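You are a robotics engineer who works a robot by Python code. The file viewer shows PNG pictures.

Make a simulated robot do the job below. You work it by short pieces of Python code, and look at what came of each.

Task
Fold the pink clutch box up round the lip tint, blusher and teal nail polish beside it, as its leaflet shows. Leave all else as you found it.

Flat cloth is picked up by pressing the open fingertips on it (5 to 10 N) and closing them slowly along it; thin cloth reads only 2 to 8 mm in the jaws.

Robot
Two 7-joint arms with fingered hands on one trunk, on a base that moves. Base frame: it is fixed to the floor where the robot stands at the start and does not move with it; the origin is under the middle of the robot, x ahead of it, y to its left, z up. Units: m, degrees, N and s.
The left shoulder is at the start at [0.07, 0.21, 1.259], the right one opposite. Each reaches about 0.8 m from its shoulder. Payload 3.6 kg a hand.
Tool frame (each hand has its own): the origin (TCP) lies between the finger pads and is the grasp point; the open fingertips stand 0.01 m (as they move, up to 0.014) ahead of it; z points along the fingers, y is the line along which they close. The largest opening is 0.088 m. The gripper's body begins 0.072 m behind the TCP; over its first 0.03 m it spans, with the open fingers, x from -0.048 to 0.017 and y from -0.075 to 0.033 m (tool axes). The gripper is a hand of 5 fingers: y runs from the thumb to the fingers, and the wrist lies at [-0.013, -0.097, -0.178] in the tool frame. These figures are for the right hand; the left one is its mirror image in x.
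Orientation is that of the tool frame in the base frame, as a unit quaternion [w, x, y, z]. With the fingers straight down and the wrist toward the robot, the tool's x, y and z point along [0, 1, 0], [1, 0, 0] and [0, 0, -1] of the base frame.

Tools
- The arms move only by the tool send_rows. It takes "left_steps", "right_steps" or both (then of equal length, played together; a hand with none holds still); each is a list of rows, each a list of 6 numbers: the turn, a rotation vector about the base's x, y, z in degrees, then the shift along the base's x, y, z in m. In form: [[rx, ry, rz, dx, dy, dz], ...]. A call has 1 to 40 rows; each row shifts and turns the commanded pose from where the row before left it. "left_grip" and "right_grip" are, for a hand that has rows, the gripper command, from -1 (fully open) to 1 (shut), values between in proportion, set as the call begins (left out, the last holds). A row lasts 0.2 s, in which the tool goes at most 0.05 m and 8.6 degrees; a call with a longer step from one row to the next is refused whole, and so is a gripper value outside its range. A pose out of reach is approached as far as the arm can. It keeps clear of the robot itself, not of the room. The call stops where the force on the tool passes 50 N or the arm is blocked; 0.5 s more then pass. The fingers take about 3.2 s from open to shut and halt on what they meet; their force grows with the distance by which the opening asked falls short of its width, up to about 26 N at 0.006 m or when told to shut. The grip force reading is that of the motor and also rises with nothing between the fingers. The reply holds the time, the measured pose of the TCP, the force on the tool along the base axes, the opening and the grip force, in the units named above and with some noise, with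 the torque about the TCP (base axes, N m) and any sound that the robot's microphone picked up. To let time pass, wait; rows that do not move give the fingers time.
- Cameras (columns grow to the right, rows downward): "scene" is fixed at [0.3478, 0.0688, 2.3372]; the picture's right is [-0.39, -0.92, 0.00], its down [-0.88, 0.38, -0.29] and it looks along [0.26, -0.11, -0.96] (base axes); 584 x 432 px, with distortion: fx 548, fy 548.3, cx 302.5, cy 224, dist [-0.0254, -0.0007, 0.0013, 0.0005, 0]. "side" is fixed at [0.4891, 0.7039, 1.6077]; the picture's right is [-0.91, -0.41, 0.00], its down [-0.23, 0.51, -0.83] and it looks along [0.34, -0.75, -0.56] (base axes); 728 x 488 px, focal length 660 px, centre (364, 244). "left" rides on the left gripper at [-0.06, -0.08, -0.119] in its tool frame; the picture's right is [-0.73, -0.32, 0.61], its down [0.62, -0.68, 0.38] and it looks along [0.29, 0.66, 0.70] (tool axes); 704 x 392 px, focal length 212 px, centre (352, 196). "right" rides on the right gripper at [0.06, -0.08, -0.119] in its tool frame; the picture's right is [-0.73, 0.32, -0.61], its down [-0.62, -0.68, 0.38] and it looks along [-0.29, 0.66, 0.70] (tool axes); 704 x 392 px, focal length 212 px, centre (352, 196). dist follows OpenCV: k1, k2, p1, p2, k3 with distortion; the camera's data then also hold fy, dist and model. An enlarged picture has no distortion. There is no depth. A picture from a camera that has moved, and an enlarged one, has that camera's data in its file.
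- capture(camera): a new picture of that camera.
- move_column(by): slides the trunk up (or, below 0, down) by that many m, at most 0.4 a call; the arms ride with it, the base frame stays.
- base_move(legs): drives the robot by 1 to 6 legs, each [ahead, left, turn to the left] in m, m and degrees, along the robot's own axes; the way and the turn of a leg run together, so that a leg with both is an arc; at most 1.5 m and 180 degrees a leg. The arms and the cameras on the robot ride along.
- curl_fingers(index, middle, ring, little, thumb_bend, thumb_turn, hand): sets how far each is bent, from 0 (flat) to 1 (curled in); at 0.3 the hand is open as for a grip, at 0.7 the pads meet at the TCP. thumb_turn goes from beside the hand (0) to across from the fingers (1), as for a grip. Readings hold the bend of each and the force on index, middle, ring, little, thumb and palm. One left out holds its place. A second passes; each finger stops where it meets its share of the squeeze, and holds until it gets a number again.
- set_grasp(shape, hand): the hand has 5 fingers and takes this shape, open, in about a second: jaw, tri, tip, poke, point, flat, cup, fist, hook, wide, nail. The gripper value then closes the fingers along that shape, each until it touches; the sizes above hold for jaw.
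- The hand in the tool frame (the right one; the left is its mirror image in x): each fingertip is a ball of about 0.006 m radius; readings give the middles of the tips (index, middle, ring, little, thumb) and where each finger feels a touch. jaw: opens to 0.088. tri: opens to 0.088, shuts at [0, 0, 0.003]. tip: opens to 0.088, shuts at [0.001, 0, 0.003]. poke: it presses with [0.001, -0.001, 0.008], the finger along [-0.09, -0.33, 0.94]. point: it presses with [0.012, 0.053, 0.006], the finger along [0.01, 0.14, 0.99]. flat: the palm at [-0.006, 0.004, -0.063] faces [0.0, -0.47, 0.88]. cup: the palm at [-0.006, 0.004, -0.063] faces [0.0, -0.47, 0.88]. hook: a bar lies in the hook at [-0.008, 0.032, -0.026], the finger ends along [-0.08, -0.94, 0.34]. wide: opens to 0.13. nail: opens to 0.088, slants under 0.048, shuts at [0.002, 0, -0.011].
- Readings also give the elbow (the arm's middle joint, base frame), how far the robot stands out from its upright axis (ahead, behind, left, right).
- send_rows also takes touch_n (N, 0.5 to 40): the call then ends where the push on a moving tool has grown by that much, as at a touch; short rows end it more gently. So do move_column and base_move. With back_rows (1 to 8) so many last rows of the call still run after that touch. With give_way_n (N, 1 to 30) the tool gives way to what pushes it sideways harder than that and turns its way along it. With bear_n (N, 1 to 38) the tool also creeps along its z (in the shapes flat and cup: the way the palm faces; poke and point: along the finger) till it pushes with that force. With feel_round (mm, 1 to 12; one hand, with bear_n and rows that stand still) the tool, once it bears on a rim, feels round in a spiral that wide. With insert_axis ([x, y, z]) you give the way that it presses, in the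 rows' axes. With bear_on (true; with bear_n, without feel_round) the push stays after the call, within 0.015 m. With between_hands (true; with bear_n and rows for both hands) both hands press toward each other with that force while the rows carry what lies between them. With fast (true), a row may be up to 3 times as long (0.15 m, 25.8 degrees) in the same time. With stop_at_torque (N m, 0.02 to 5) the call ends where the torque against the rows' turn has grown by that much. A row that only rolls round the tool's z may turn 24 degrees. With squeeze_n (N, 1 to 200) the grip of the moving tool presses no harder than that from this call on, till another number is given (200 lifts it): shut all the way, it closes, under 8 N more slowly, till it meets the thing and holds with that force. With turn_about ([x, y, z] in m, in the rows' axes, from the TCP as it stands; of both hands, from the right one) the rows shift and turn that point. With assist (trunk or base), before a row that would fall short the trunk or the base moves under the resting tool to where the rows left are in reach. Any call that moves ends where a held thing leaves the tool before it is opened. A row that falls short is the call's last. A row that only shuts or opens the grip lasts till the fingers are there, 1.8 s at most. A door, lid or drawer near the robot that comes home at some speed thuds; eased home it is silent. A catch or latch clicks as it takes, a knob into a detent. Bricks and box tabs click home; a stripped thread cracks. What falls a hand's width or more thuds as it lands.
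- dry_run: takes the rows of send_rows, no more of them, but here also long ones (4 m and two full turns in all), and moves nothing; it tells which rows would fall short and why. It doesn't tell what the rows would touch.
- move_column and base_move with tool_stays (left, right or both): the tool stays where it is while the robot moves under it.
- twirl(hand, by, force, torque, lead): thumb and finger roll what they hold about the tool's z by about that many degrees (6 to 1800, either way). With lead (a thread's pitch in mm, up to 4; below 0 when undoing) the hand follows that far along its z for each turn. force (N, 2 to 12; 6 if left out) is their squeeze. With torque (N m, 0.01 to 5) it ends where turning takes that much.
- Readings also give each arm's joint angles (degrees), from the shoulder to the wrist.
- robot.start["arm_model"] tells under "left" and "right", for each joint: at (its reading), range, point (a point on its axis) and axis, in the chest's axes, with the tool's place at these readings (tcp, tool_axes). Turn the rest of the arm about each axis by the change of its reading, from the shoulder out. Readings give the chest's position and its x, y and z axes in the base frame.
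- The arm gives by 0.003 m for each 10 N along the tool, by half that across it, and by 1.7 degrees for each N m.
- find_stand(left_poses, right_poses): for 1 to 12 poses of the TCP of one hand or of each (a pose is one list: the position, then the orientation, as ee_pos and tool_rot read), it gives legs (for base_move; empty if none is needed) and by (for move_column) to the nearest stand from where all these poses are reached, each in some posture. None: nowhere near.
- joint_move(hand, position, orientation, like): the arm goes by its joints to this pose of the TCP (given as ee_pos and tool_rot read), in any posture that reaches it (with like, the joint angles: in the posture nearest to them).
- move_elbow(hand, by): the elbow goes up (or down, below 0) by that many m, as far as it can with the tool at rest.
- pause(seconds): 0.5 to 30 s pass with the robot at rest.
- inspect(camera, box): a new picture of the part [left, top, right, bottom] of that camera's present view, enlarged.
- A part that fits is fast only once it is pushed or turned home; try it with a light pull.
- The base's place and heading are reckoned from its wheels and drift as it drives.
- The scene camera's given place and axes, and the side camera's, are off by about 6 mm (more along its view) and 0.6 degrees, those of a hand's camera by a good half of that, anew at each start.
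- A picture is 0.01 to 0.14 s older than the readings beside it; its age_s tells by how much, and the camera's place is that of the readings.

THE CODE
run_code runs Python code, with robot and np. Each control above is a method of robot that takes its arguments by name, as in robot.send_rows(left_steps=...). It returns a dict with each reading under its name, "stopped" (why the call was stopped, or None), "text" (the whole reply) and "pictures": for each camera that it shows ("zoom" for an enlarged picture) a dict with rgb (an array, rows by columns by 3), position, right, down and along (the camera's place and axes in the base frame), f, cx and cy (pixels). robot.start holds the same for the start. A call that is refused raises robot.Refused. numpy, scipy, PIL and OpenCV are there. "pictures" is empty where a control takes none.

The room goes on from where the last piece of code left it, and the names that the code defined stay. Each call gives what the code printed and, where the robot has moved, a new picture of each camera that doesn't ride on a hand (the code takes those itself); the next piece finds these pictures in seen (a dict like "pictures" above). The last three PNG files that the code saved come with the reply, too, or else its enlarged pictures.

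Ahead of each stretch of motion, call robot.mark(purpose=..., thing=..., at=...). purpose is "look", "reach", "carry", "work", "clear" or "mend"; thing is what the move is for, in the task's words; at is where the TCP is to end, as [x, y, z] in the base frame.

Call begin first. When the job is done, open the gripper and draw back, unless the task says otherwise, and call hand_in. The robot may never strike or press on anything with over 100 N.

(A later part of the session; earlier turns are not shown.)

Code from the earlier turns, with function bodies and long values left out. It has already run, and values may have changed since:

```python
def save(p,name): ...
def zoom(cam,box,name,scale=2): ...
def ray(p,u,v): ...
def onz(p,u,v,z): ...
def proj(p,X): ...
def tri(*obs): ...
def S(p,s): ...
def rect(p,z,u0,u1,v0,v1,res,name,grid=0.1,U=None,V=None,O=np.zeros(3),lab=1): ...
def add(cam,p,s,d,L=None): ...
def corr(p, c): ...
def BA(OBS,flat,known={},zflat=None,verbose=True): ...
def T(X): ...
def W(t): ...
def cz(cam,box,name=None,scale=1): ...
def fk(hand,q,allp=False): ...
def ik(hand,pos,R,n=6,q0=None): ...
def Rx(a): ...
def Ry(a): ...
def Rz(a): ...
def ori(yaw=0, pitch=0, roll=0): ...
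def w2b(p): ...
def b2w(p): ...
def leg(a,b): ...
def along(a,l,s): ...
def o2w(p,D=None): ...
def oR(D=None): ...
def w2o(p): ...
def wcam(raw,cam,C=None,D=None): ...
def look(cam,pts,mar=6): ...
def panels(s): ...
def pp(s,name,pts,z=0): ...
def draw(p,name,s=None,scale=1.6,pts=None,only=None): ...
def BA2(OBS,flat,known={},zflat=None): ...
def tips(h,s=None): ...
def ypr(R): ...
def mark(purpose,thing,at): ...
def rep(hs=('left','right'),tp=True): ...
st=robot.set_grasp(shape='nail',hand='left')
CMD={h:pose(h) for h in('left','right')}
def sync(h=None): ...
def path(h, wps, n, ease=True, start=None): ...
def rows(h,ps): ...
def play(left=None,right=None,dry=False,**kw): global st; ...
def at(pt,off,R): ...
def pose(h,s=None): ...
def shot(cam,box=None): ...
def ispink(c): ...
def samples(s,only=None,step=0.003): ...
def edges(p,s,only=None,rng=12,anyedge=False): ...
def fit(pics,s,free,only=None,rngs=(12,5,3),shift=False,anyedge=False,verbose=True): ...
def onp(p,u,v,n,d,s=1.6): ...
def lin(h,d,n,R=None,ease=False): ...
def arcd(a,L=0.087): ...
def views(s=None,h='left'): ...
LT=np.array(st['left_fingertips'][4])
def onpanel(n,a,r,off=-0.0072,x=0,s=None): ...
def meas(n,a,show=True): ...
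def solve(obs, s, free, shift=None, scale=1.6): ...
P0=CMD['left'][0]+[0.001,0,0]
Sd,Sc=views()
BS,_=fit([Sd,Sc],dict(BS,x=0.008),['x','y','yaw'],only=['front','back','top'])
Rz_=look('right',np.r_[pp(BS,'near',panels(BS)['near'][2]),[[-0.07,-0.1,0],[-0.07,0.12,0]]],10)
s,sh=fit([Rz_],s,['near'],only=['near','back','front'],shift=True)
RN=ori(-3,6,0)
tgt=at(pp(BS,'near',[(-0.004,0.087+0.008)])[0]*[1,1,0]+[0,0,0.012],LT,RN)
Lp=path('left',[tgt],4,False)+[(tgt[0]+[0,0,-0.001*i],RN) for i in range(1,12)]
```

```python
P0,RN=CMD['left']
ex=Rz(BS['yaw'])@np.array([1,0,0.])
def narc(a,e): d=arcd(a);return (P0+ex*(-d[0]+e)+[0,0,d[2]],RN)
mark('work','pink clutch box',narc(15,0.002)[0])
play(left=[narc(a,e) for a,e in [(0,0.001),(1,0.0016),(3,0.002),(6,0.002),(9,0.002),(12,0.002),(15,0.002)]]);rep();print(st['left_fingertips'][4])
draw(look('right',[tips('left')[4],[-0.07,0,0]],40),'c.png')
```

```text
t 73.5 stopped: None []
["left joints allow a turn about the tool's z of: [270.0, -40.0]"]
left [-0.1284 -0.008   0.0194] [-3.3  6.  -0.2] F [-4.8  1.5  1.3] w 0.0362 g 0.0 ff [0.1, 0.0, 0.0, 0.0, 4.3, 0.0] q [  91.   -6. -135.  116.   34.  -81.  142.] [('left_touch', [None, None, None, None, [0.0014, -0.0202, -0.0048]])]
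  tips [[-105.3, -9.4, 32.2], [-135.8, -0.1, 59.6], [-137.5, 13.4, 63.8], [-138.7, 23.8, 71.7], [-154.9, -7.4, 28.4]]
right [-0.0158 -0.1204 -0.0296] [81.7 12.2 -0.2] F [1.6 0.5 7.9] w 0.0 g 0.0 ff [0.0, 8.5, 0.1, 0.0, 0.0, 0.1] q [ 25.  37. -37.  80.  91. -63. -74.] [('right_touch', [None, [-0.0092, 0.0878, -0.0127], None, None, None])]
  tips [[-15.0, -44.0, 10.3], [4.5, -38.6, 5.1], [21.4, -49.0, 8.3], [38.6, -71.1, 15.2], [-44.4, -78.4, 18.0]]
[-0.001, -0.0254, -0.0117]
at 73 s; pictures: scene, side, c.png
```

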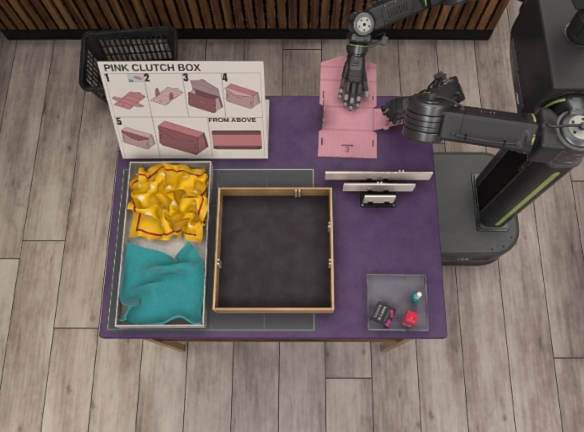

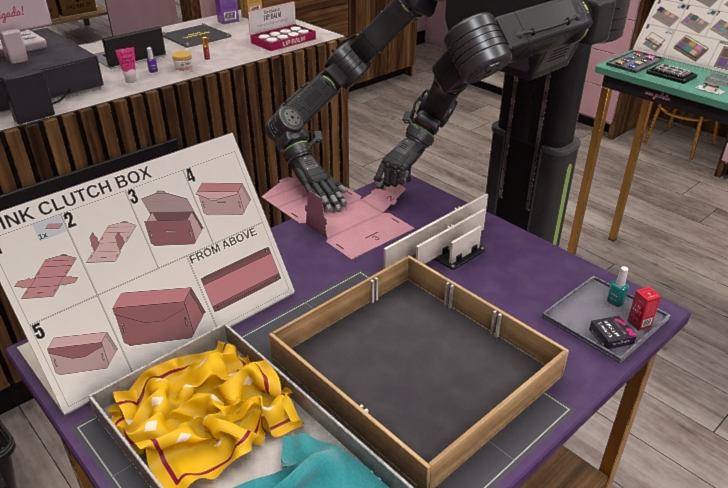

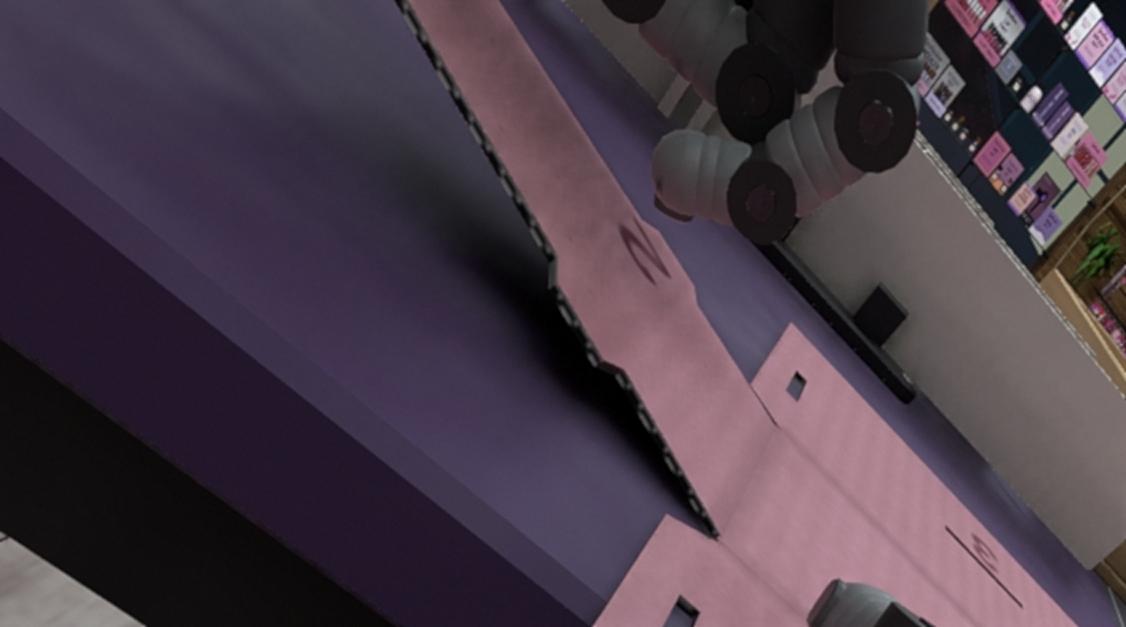

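```python
Sd,Sc=views();BS,_=fit([Sd,Sc],BS,['x','y','yaw'],only=['front','back','top'])
LT=np.array([-0.0012,-0.0242,-0.011])
print('hinge',pp(BS,'near',[(0,0)]),'thumb r',np.linalg.norm((tips('left')[4]-pp(BS,'near',[(0,0)])[0])[[0,2]]))
Lp=[narc(a,0.002) for a in np.linspace(20,110,16)]
xo=0.0
for a,r in [(118,0.088),(126,0.083),(134,0.078),(142,0.073),(150,0.067),(157,0.062),(163,0.059)]: Lp.append(at(onpanel('near',a,r,-0.008,xo),LT,RN))
print([np.round(p[0]*1000,1).tolist() for p in Lp[13:19]])
play(left=Lp,dry=True)
```

```text
n [254, 283] med 0.32 {'x': 0.0113, 'y': -0.013, 'yaw': -3.0916} shift []
hinge [[-0.0636 -0.0089  0.0008]] thumb r 0.09541009665824851
[[-30.0, -12.7, 83.9], [-21.1, -13.0, 82.2], [-12.4, -13.4, 79.5], [-4.1, -11.0, 73.8], [3.9, -11.5, 64.2], [10.0, -11.8, 54.0]]
every row is in reach
left fingertips at the last pose, as now bent (base frame): [[1.017, -0.328, 0.89], [0.997, -0.351, 0.917], [0.983, -0.349, 0.922], [0.973, -0.346, 0.928], [0.996, -0.372, 0.886]]
at 73 s; pictures: scene, side, 200_zoom.png, 202_zoom.png
```

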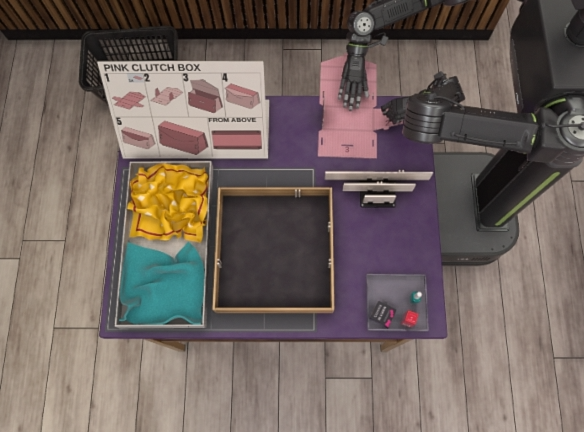

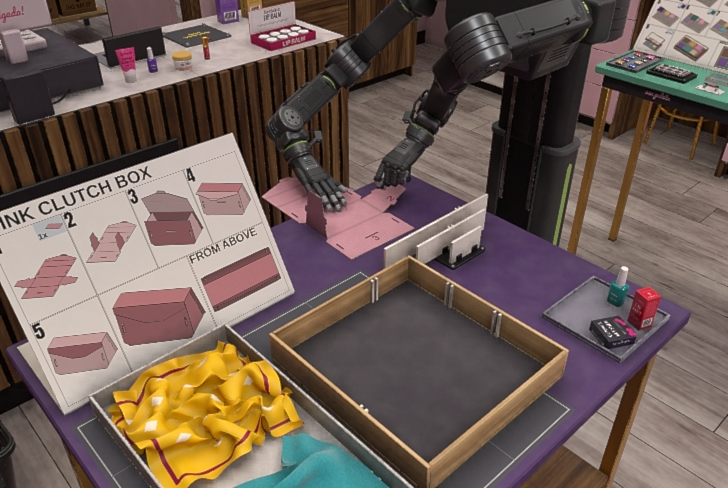

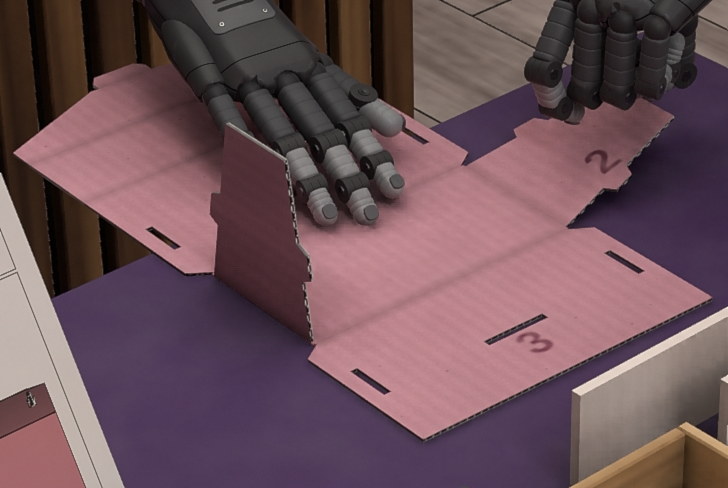

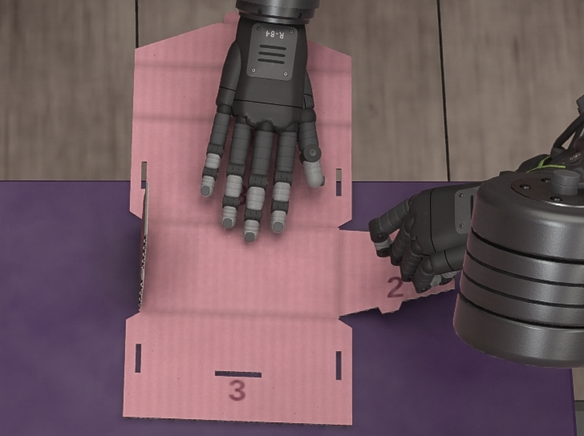

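```python
Lp=[narc(a,0.002) for a in np.linspace(20,116,17)]
dx=np.array([-0.002,0,0]);xo=-0.002
for a,r in [(124,0.088),(133,0.084),(142,0.077),(150,0.070),(157,0.064),(163,0.060)]: Lp.append(at(onpanel('near',a,r,-0.008,xo)+dx,LT,RN))
mark('work','pink clutch box',Lp[-1][0])
play(left=Lp);rep()
draw(shot('left'),'d.png',dict(BS,near=163))
play(left=[at(onpanel('near',a,0.059,-0.008,xo)+dx,LT,RN) for a in [166,168,170,172,173.5,175]],touch_n=2.5);rep()
V=meas('near',172)
```

```text
t 78.6 stopped: None []
["left joints allow a turn about the tool's z of: [150.0, -70.0]"]
left [ 0.0147 -0.0141  0.0164] [-3.3  6.  -0.2] F [-0.5  0.7 -0.3] w 0.0348 g 0.1 ff [0.0, 0.0, 0.0, 0.0, 0.4, 0.1] q [  81.    6. -120.   92.   31.  -67.  111.] [('left_touch', [None, None, None, None, [0.0027, -0.019, -0.0044]])]
  tips [[37.8, -15.5, 29.2], [7.2, -6.2, 56.6], [5.6, 7.3, 60.8], [4.3, 17.7, 68.7], [-10.1, -13.6, 24.4]]
right [-0.0157 -0.121  -0.0289] [81.8 12.2 -0.2] F [ 1.5 -0.   8.6] w 0.0 g 0.1 ff [0.0, 8.3, 0.1, 0.0, 0.0, 0.0] q [ 25.  37. -37.  80.  91. -63. -75.] [('right_touch', [None, [-0.0087, 0.0892, -0.014], None, None, None])]
  tips [[-14.5, -45.0, 8.2], [5.6, -38.3, 6.8], [22.6, -50.7, 10.4], [38.7, -71.7, 15.9], [-44.3, -79.1, 18.7]]
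t 80.5 stopped: stopped in row 6 (left hand): the force on the tool changed by as much as was asked; the commanded pose now lies on the row's line, as far along as the tool got []
["left joints allow a turn about the tool's z of: [150.0, -70.0]", "stopped in row 6 (left hand): the force on the tool changed by as much as was asked; the commanded pose now lies on the row's line, as far along as the tool got"]
left [ 0.0169 -0.0129  0.0083] [-3.3  6.  -0.2] F [0.3 0.6 2.6] w 0.0354 g 0.1 ff [0.0, 0.1, 0.1, 0.0, 1.7, 0.0] q [  80.    6. -120.   90.   30.  -66.  110.] [('left_touch', [None, None, None, None, [0.0026, -0.0204, -0.0049]])]
  tips [[40.0, -14.3, 21.1], [9.5, -5.0, 48.5], [7.8, 8.5, 52.7], [6.5, 18.9, 60.6], [-7.9, -12.4, 16.3]]
right [-0.0152 -0.1212 -0.0285] [81.7 12.3 -0.1] F [ 1.6 -0.4  8.1] w 0.0805 g 0.1 ff [2.2, 11.3, 0.0, 0.0, 0.1, 0.2] q [ 25.  37. -37.  80.  91. -63. -75.] [('right_touch', [[0.0119, 0.0854, -0.0184], [-0.0087, 0.0895, -0.0144], None, None, None])]
  tips [[-13.3, -46.9, 9.2], [4.3, -40.4, 6.9], [22.7, -49.3, 9.5], [39.3, -71.9, 16.2], [-43.8, -79.2, 19.2]]
at 80 s; pictures: scene, side, a.png, b.png, c.png
```

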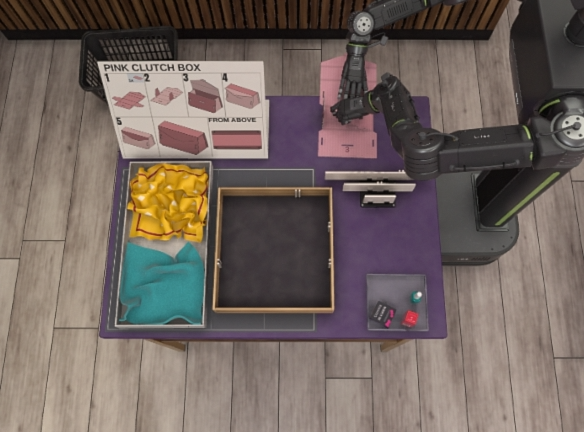

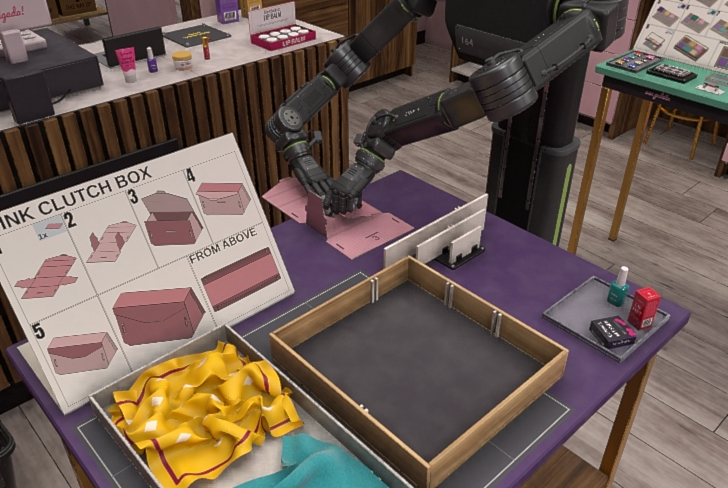

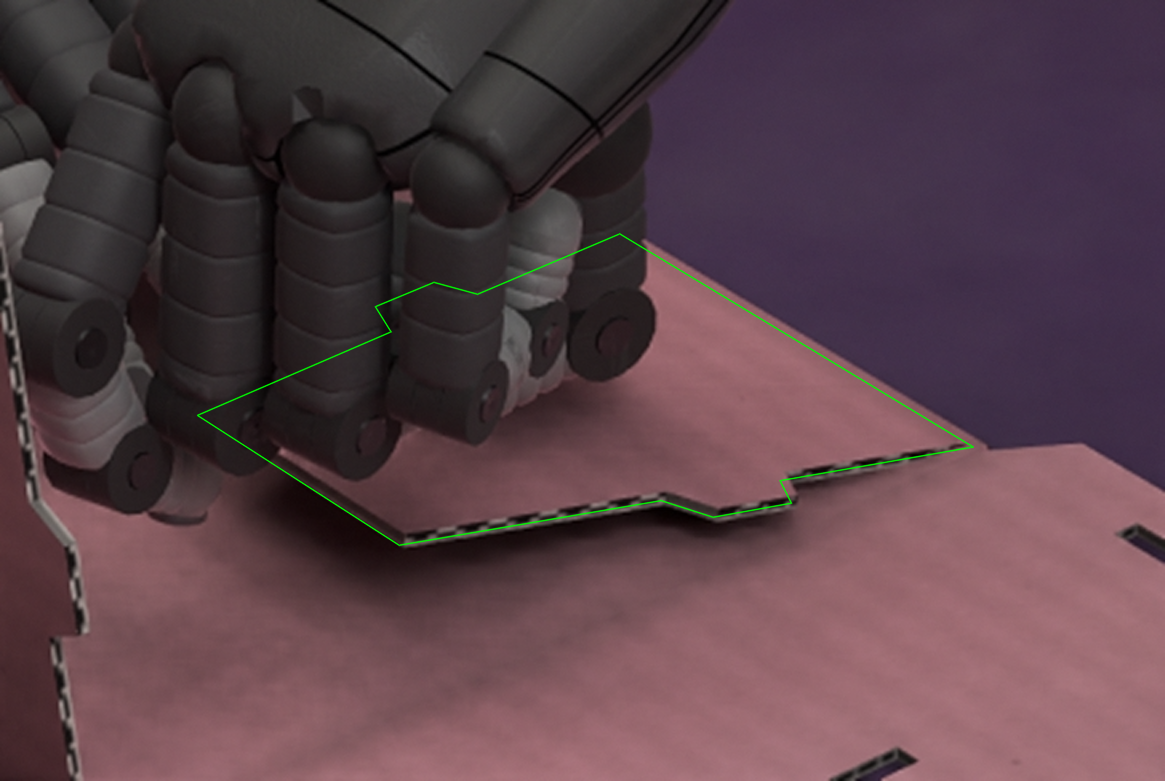

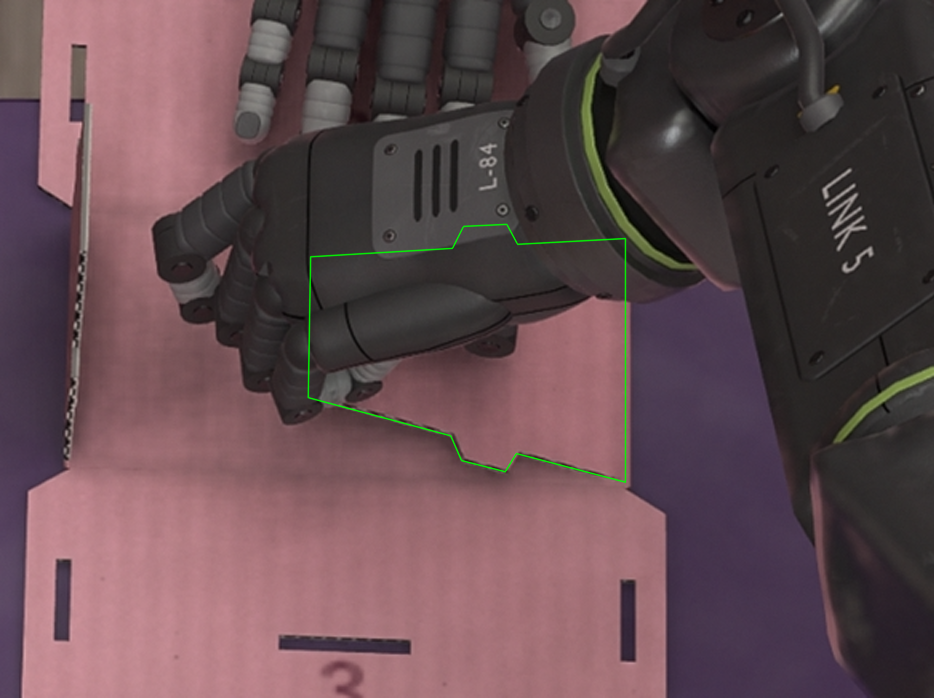

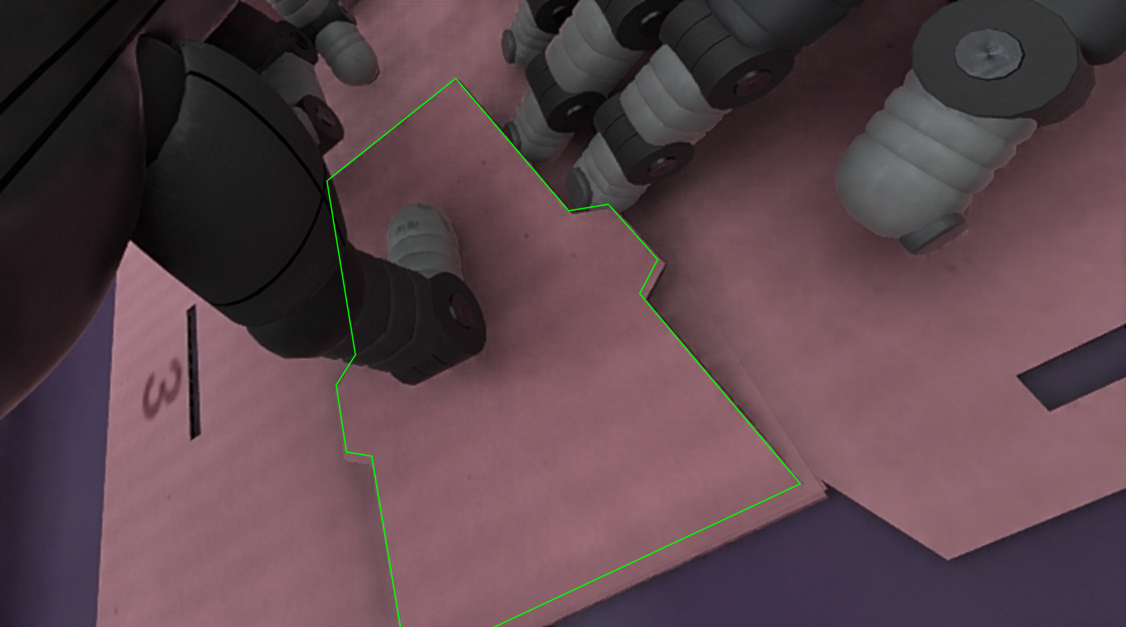

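```python
Lp=[at(onpanel('near',a,r,-0.008,xo)+dx,LT,RN) for a,r in [(167,0.06),(158,0.064),(149,0.071),(140,0.078),(131,0.083),(122,0.085),(113,0.085),(104,0.085),(96,0.085),(88,0.085),(82,0.085),(77,0.085)]]
mark('work','pink clutch box',Lp[-1][0])
play(left=Lp);rep()
def ends(show='a.png'):
    s=dict(BS,far=90,near=90);X=np.r_[pp(s,'far',panels(s)['far'][2]),pp(s,'near',panels(s)['near'][2])]
    Sd=look('side',X,4)
    if show: draw(Sd,show,s,only=['far','near'])
    return Sd
Se=ends()
Lz=look('left',pp(dict(BS,near=90),'near',panels(BS)['near'][2]),40);draw(Lz,'b.png',dict(BS,near=90))
draw(Se,'c.png')
```

```text
t 83.5 stopped: None []
["left joints allow a turn about the tool's z of: [210.0, -70.0]"]
left [-0.0669 -0.0111  0.0723] [-3.3  6.  -0.2] F [-0.6 -0.  -0.7] w 0.0348 g 0.1 ff [0.1, 0.0, 0.1, 0.0, 0.0, 0.0] q [  90.    6. -121.  114.   35.  -81.  122.] []
  tips [[-43.8, -12.5, 85.1], [-74.3, -3.2, 112.5], [-76.0, 10.3, 116.7], [-77.2, 20.7, 124.6], [-91.7, -10.6, 80.3]]
right [-0.0141 -0.1189 -0.0285] [81.5 12.5 -0.2] F [ 1.9 -1.1  8.9] w 0.0 g 0.0 ff [5.0, 7.8, 0.0, 0.1, 0.0, 0.0] q [ 25.  37. -37.  81.  91. -63. -74.] [('right_touch', [[0.0124, 0.0849, -0.0193], [-0.0085, 0.0879, -0.0113], None, None, None])]
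  tips [[-11.9, -43.9, 7.6], [7.3, -37.1, 6.9], [24.1, -47.3, 9.8], [40.5, -69.9, 16.5], [-42.6, -77.0, 19.3]]
at 84 s; pictures: scene, side, a.png, b.png, c.png
```

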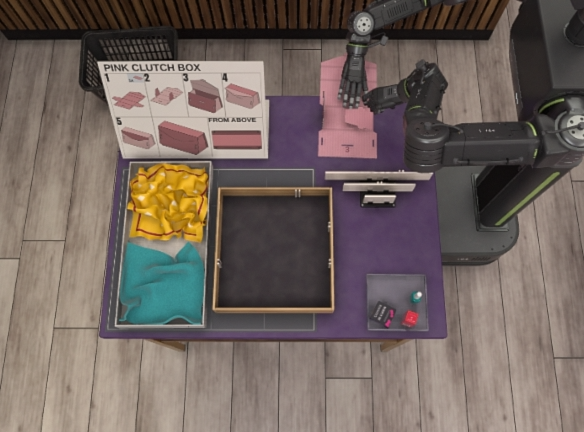

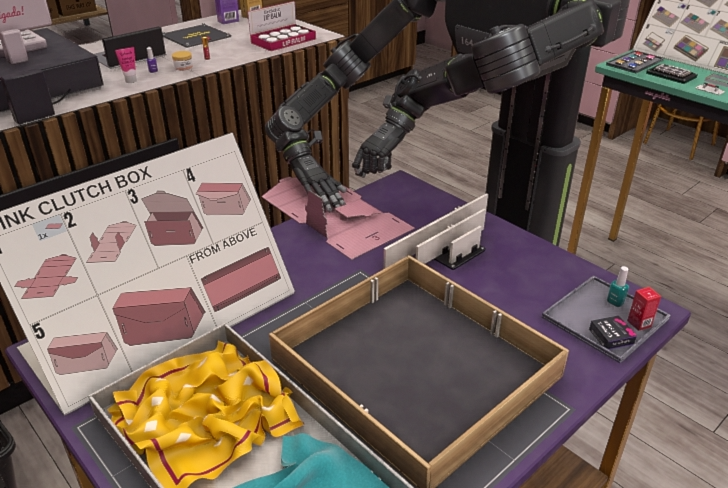

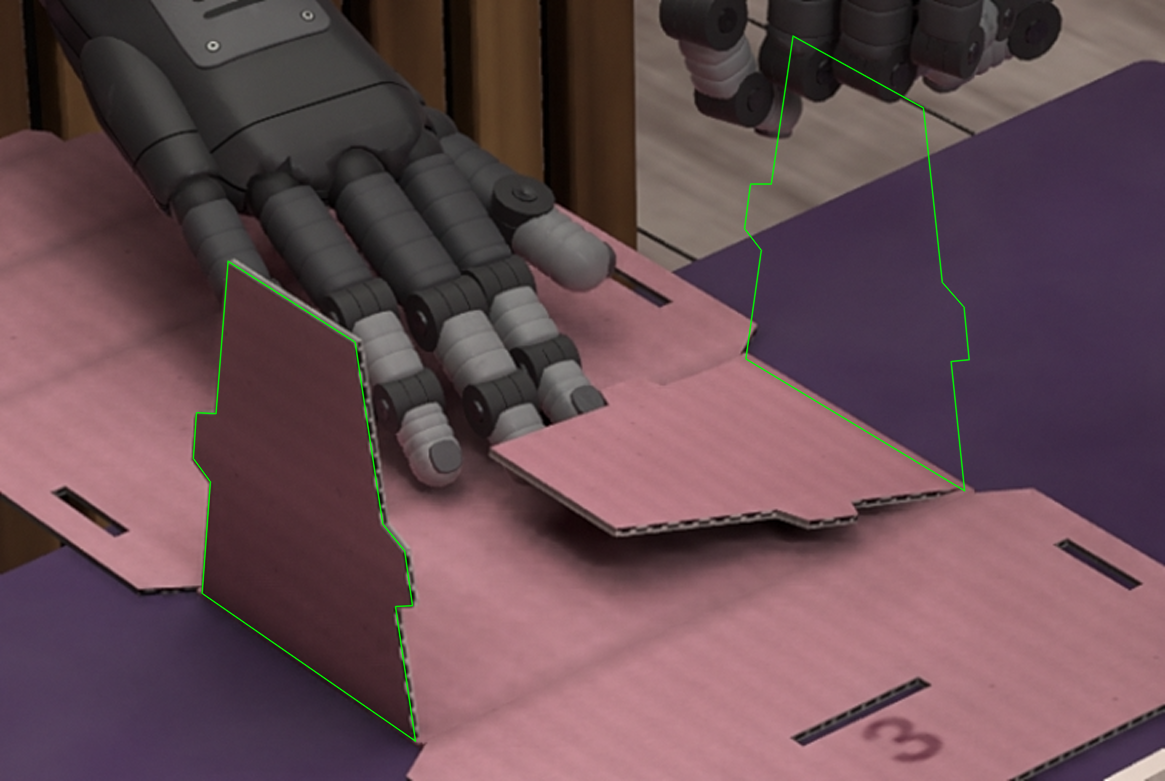

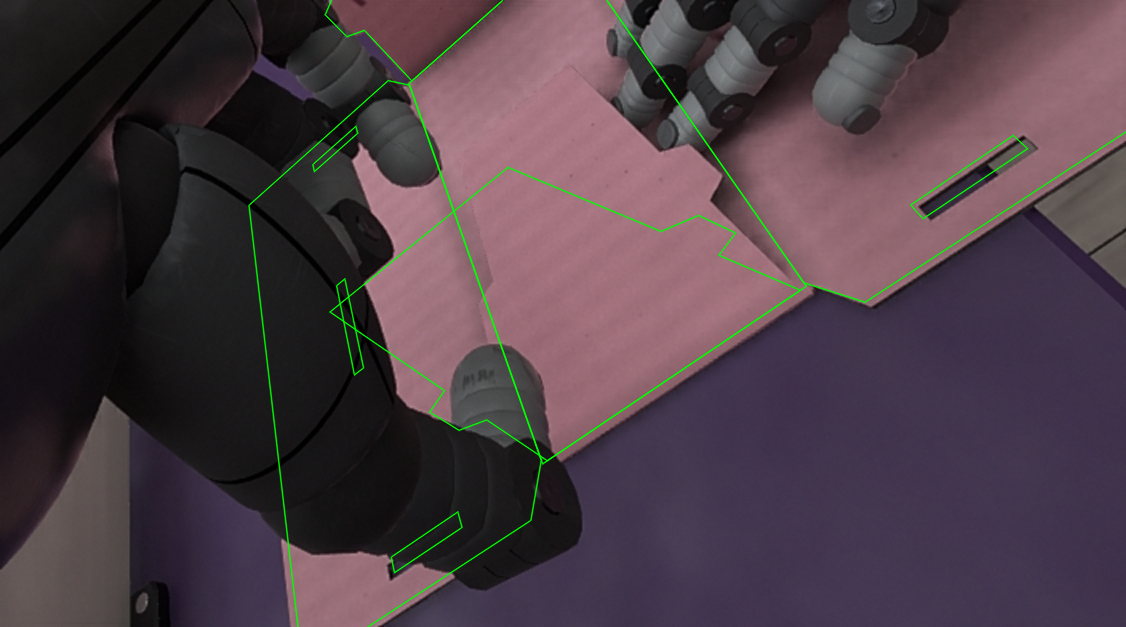

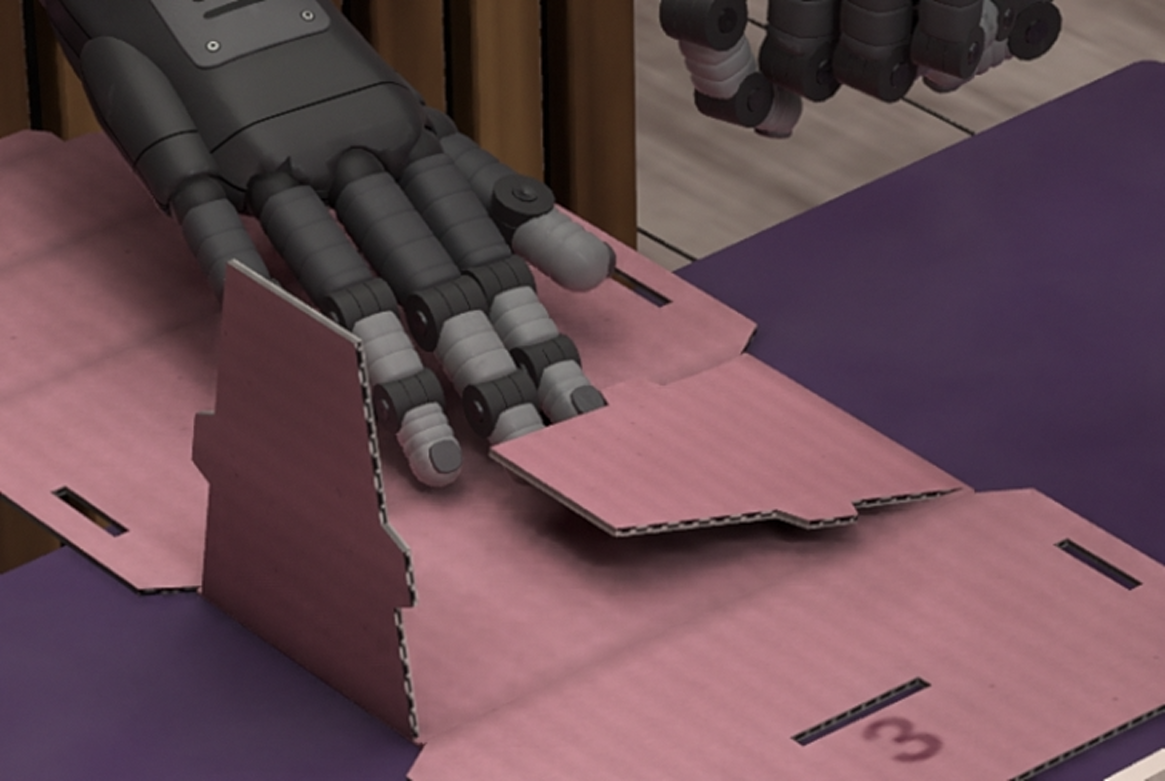

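```python
Lp=[at(onpanel('near',a,r,-0.008,xo)+dx,LT,RN) for a,r in [(84,0.085),(95,0.085),(107,0.085),(118,0.084),(127,0.082),(132,0.081)]]
mark('mend','pink clutch box',Lp[-1][0])
play(left=Lp)
sync('right');pm=tips('right')[1];p,R_=CMD['right']
Rp=[(pm+Rz(a)@(p-pm),Rz(a)@R_) for a in [2,5,8,11,13]]
play(right=Rp,bear_n=8,bear_on=True);rep()
Se=ends()
```

```text
t 86.8 stopped: None []
["right joints allow a turn about the tool's z of: [120.0, -40.0]"]
left [ 0.0067 -0.0143  0.057 ] [-3.3  6.  -0.2] F [-0.9  0.6  0.6] w 0.0348 g 0.1 ff [0.1, 0.1, 0.1, 0.0, 0.2, 0.1] q [  88.    7. -120.   98.   36.  -69.  112.] []
  tips [[29.8, -15.7, 69.8], [-0.8, -6.4, 97.2], [-2.4, 7.1, 101.4], [-3.7, 17.5, 109.3], [-18.1, -13.7, 65.0]]
right [ 0.0039 -0.1235 -0.0286] [94.7 12.  -0.3] F [ 1.  -0.4  6.8] w 0.0808 g 0.0 ff [0.0, 7.6, 0.0, 0.0, 0.0, 0.0] q [ 34.  31. -40.  66.  94. -76. -89.] [('right_touch', [None, [-0.0091, 0.0886, -0.0131], None, None, None])]
  tips [[-12.2, -50.6, 8.9], [6.1, -39.9, 6.0], [24.6, -44.8, 9.2], [45.7, -63.1, 16.1], [-33.6, -88.8, 18.8]]
at 87 s; pictures: scene, side, a.png
```

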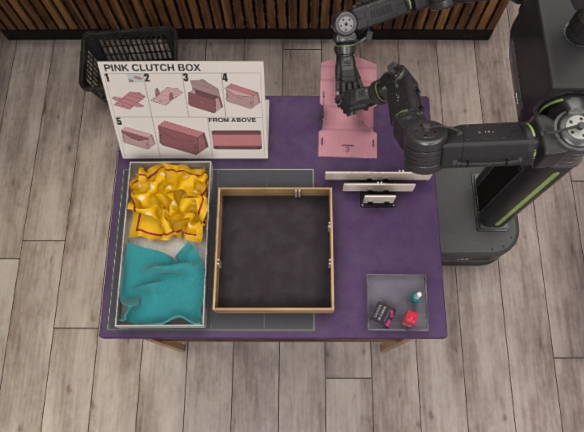

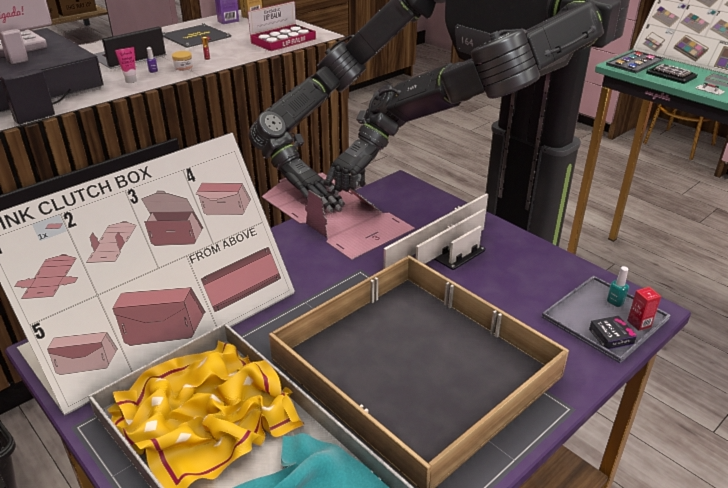

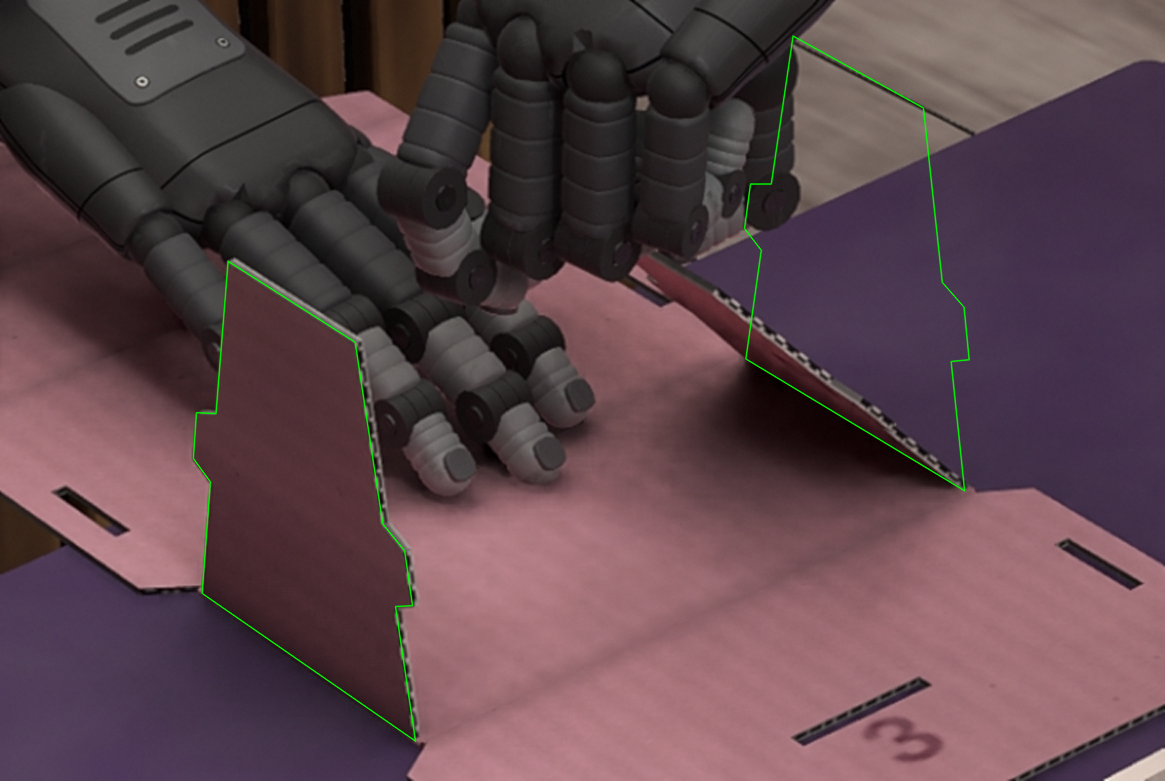

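```python
Lp=[at(onpanel('near',a,r,-0.008,xo)+dx,LT,RN) for a,r in [(127,0.083),(119,0.084),(111,0.084),(103,0.084),(96,0.084),(90,0.084),(85,0.084),(82,0.084)]]
mark('work','pink clutch box',Lp[-1][0])
play(left=Lp);rep()
Se=ends()
Lz=look('left',pp(dict(BS,near=90),'near',panels(BS)['near'][2]),40);draw(Lz,'b.png',dict(BS,near=90))
```

```text
t 88.8 stopped: None []
["left joints allow a turn about the tool's z of: [220.0, -80.0]"]
left [-0.0613 -0.0112  0.0723] [-3.3  6.1 -0.3] F [-0.  -0.2 -0.3] w 0.0348 g 0.1 ff [0.0, 0.0, 0.0, 0.1, 0.1, 0.1] q [  90.    7. -121.  112.   35.  -80.  121.] []
  tips [[-38.2, -12.5, 85.2], [-68.7, -3.2, 112.5], [-70.4, 10.3, 116.7], [-71.7, 20.8, 124.6], [-86.1, -10.6, 80.3]]
right [ 0.004  -0.1234 -0.0285] [94.8 11.9 -0.4] F [ 0.8 -0.7  8.1] w 0.0808 g 0.1 ff [0.0, 7.9, 0.0, 0.1, 0.0, 0.0] q [ 34.  31. -40.  66.  94. -76. -89.] [('right_touch', [None, [-0.0094, 0.0879, -0.0132], None, None, None])]
  tips [[-12.2, -50.5, 8.8], [6.1, -39.7, 5.8], [24.5, -44.6, 9.1], [45.7, -62.8, 16.1], [-33.6, -88.7, 18.8]]
at 89 s; pictures: scene, side, a.png, b.png
```

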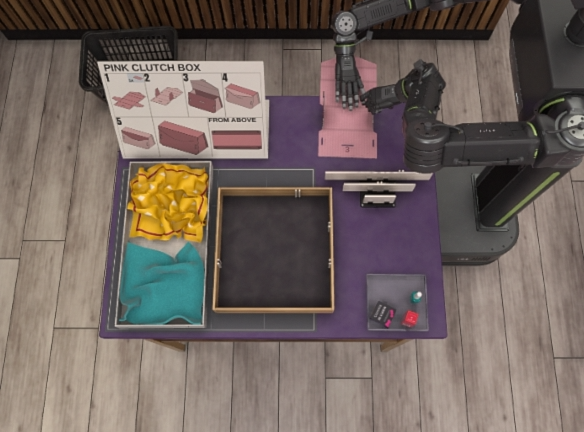

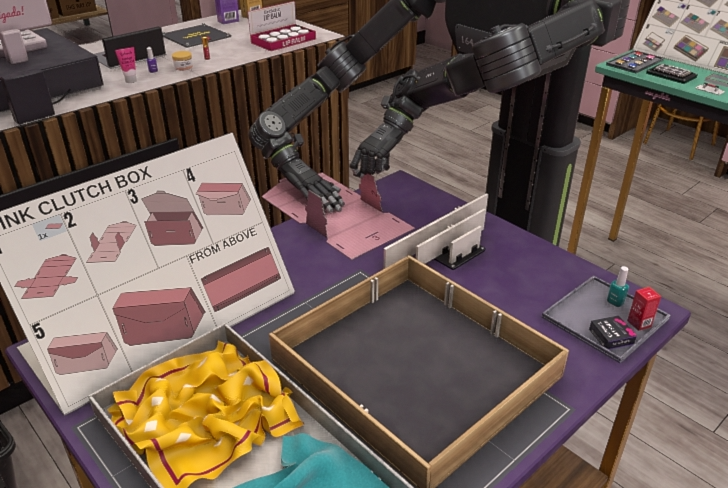

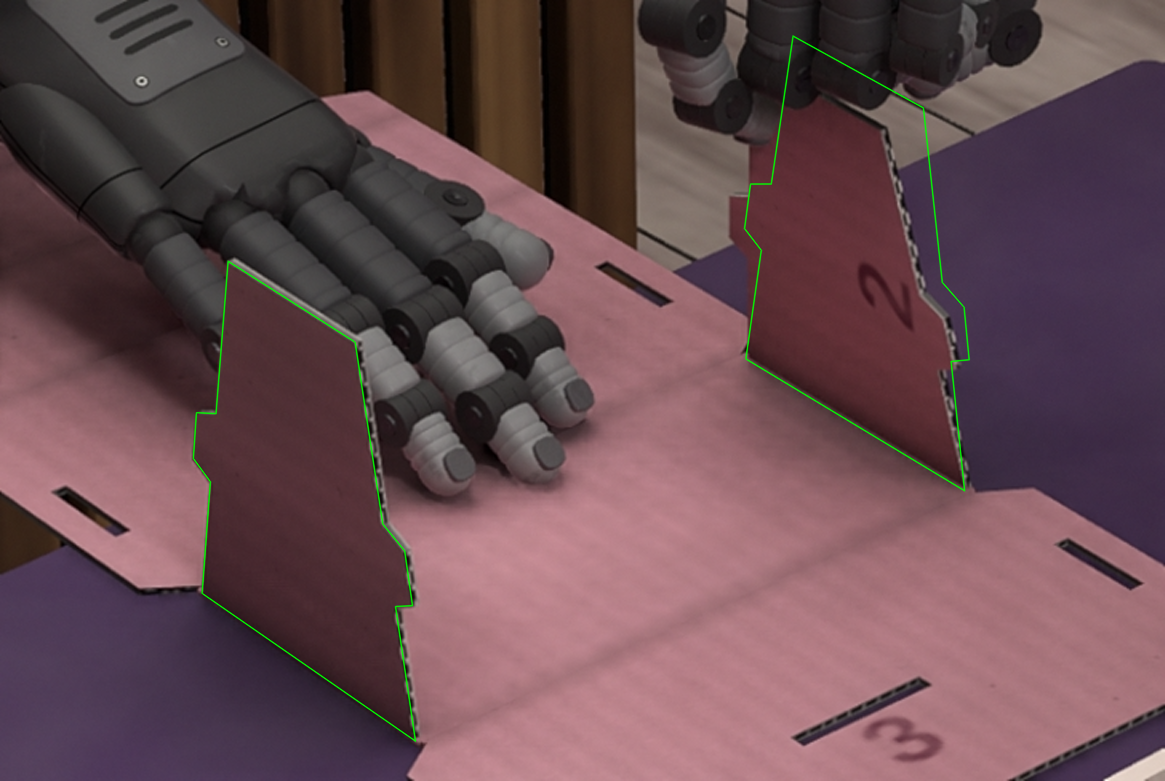

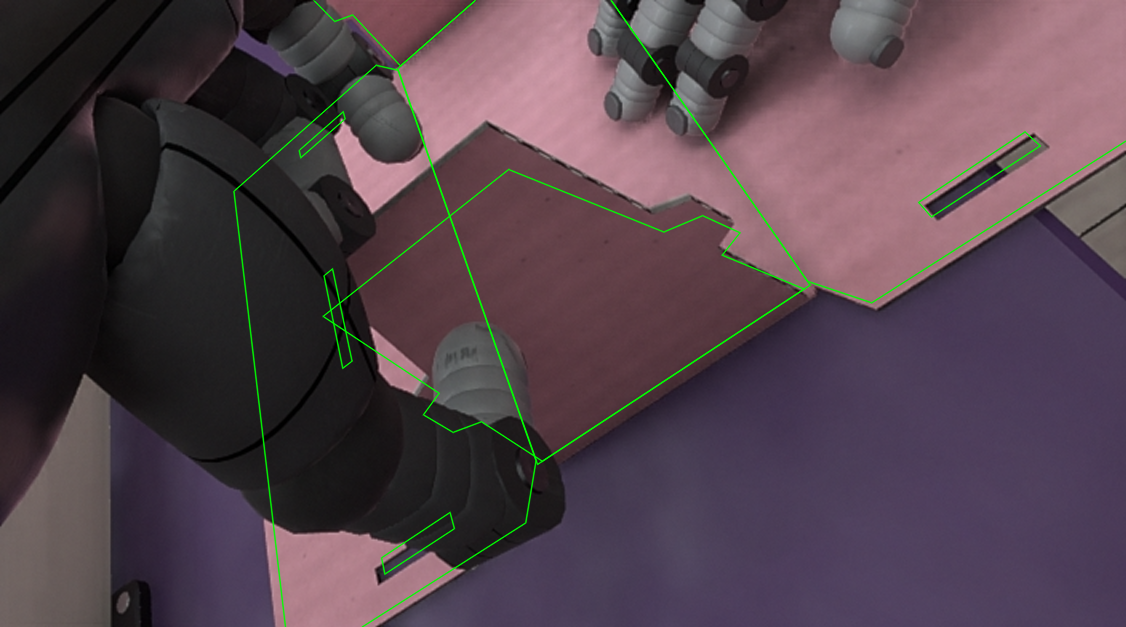

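```python
s=solve([(Se,'near',(.021,.087),887,128),(Se,'far',(-.021,.087),360,340),(Se,'far',(.021,.087),232,260)],BS,['near','far']);BS.update(near=s['near'],far=s['far'])
LI=np.array(st['left_fingertips'][0])
Lp=[at(onpanel('near',a,0.083,0.0068,xo)+dx,LI,RN) for a in [99,95,92,90,89]]
mark('work','pink clutch box',Lp[-1][0])
play(left=Lp);rep(['left'])
Se=ends('a.png')
play(left=lin('left',[0.010,0,0.001],3));rep(['left'])
Se2=ends('b.png')
```

```text
{'near': 96.8699, 'far': 90.7632} [] res 1.6
t 90.4 stopped: None []
["left joints allow a turn about the tool's z of: [250.0, -60.0]"]
left [-0.0829 -0.0107  0.0703] [-3.3  6.  -0.2] F [ 0.1  0.3 -0.6] w 0.0348 g 0.1 ff [0.1, 0.0, 0.0, 0.0, 0.0, 0.0] q [  93.    3. -124.  116.   36.  -81.  128.] []
  tips [[-59.8, -12.1, 83.1], [-90.3, -2.8, 110.5], [-92.0, 10.7, 114.7], [-93.2, 21.1, 122.6], [-107.7, -10.1, 78.3]]
t 91.7 stopped: None []
["left joints allow a turn about the tool's z of: [230.0, -70.0]"]
left [-0.0726 -0.011   0.0715] [-3.3  6.  -0.2] F [ 0.4 -0.7 -0.6] w 0.0348 g 0.0 ff [0.0, 0.0, 0.1, 0.0, 0.0, 0.0] q [  93.    4. -124.  114.   37.  -79.  126.] []
  tips [[-49.4, -12.4, 84.3], [-80.0, -3.1, 111.7], [-81.7, 10.4, 115.9], [-82.9, 20.8, 123.8], [-97.3, -10.4, 79.5]]
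at 92 s; pictures: scene, side, a.png, b.png
```

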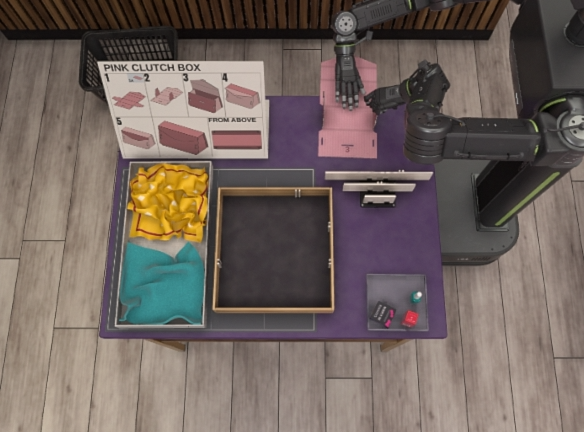

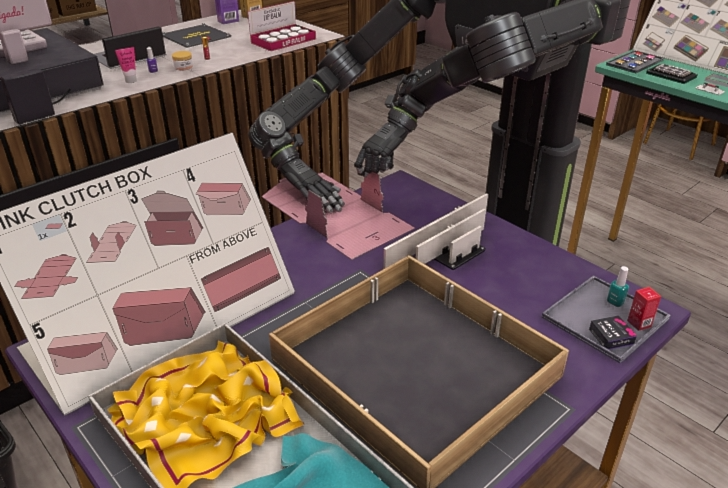

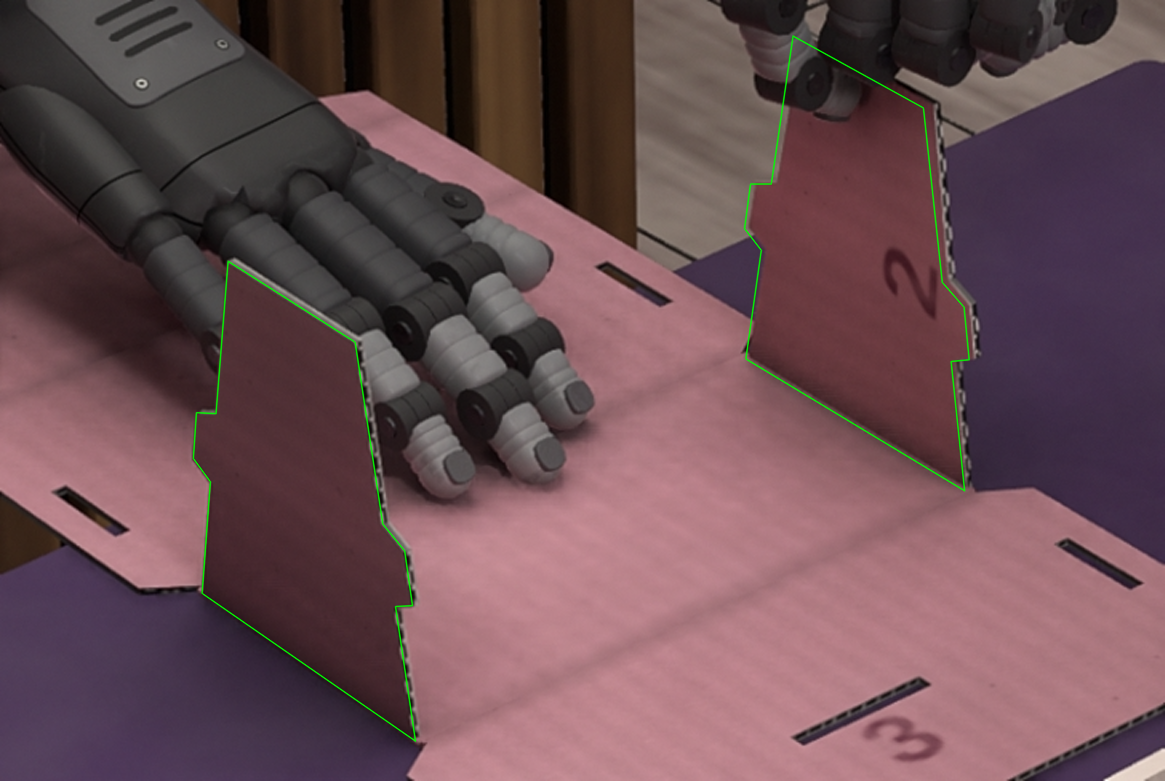

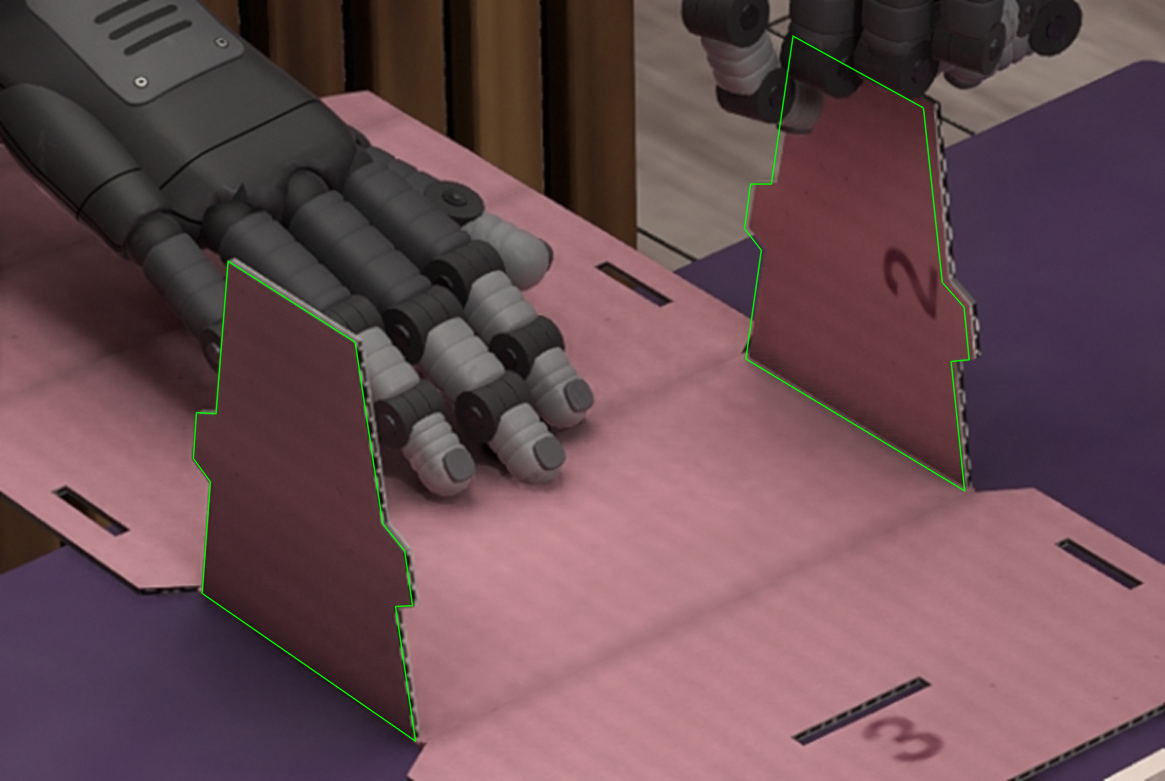

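```python
BS['near']=88.5
RF=ori(-90+BS['yaw'],6,0)
tgt=at(pp(BS,'front',[(-0.004,0.0875+0.009)])[0]*[1,1,0]+[0,0,0.016],LT,RF);print(tgt[0])
Lp=path('left',[(CMD['left'][0]+[0,0.003,0.026],RN),([-0.06,0.05,0.105],ori(-25,6,0)),(tgt[0]+[-0.005,-0.003,0.06],ori(-84,6,0)),tgt],19)
play(left=Lp,dry=True)
```

```text
[0.0144 0.0963 0.0076]
every row is in reach
left fingertips at the last pose, as now bent (base frame): [[0.926, -0.32, 0.88], [0.902, -0.3, 0.907], [0.905, -0.286, 0.912], [0.908, -0.276, 0.918], [0.883, -0.3, 0.876]]
at 92 s; pictures: scene, side
```

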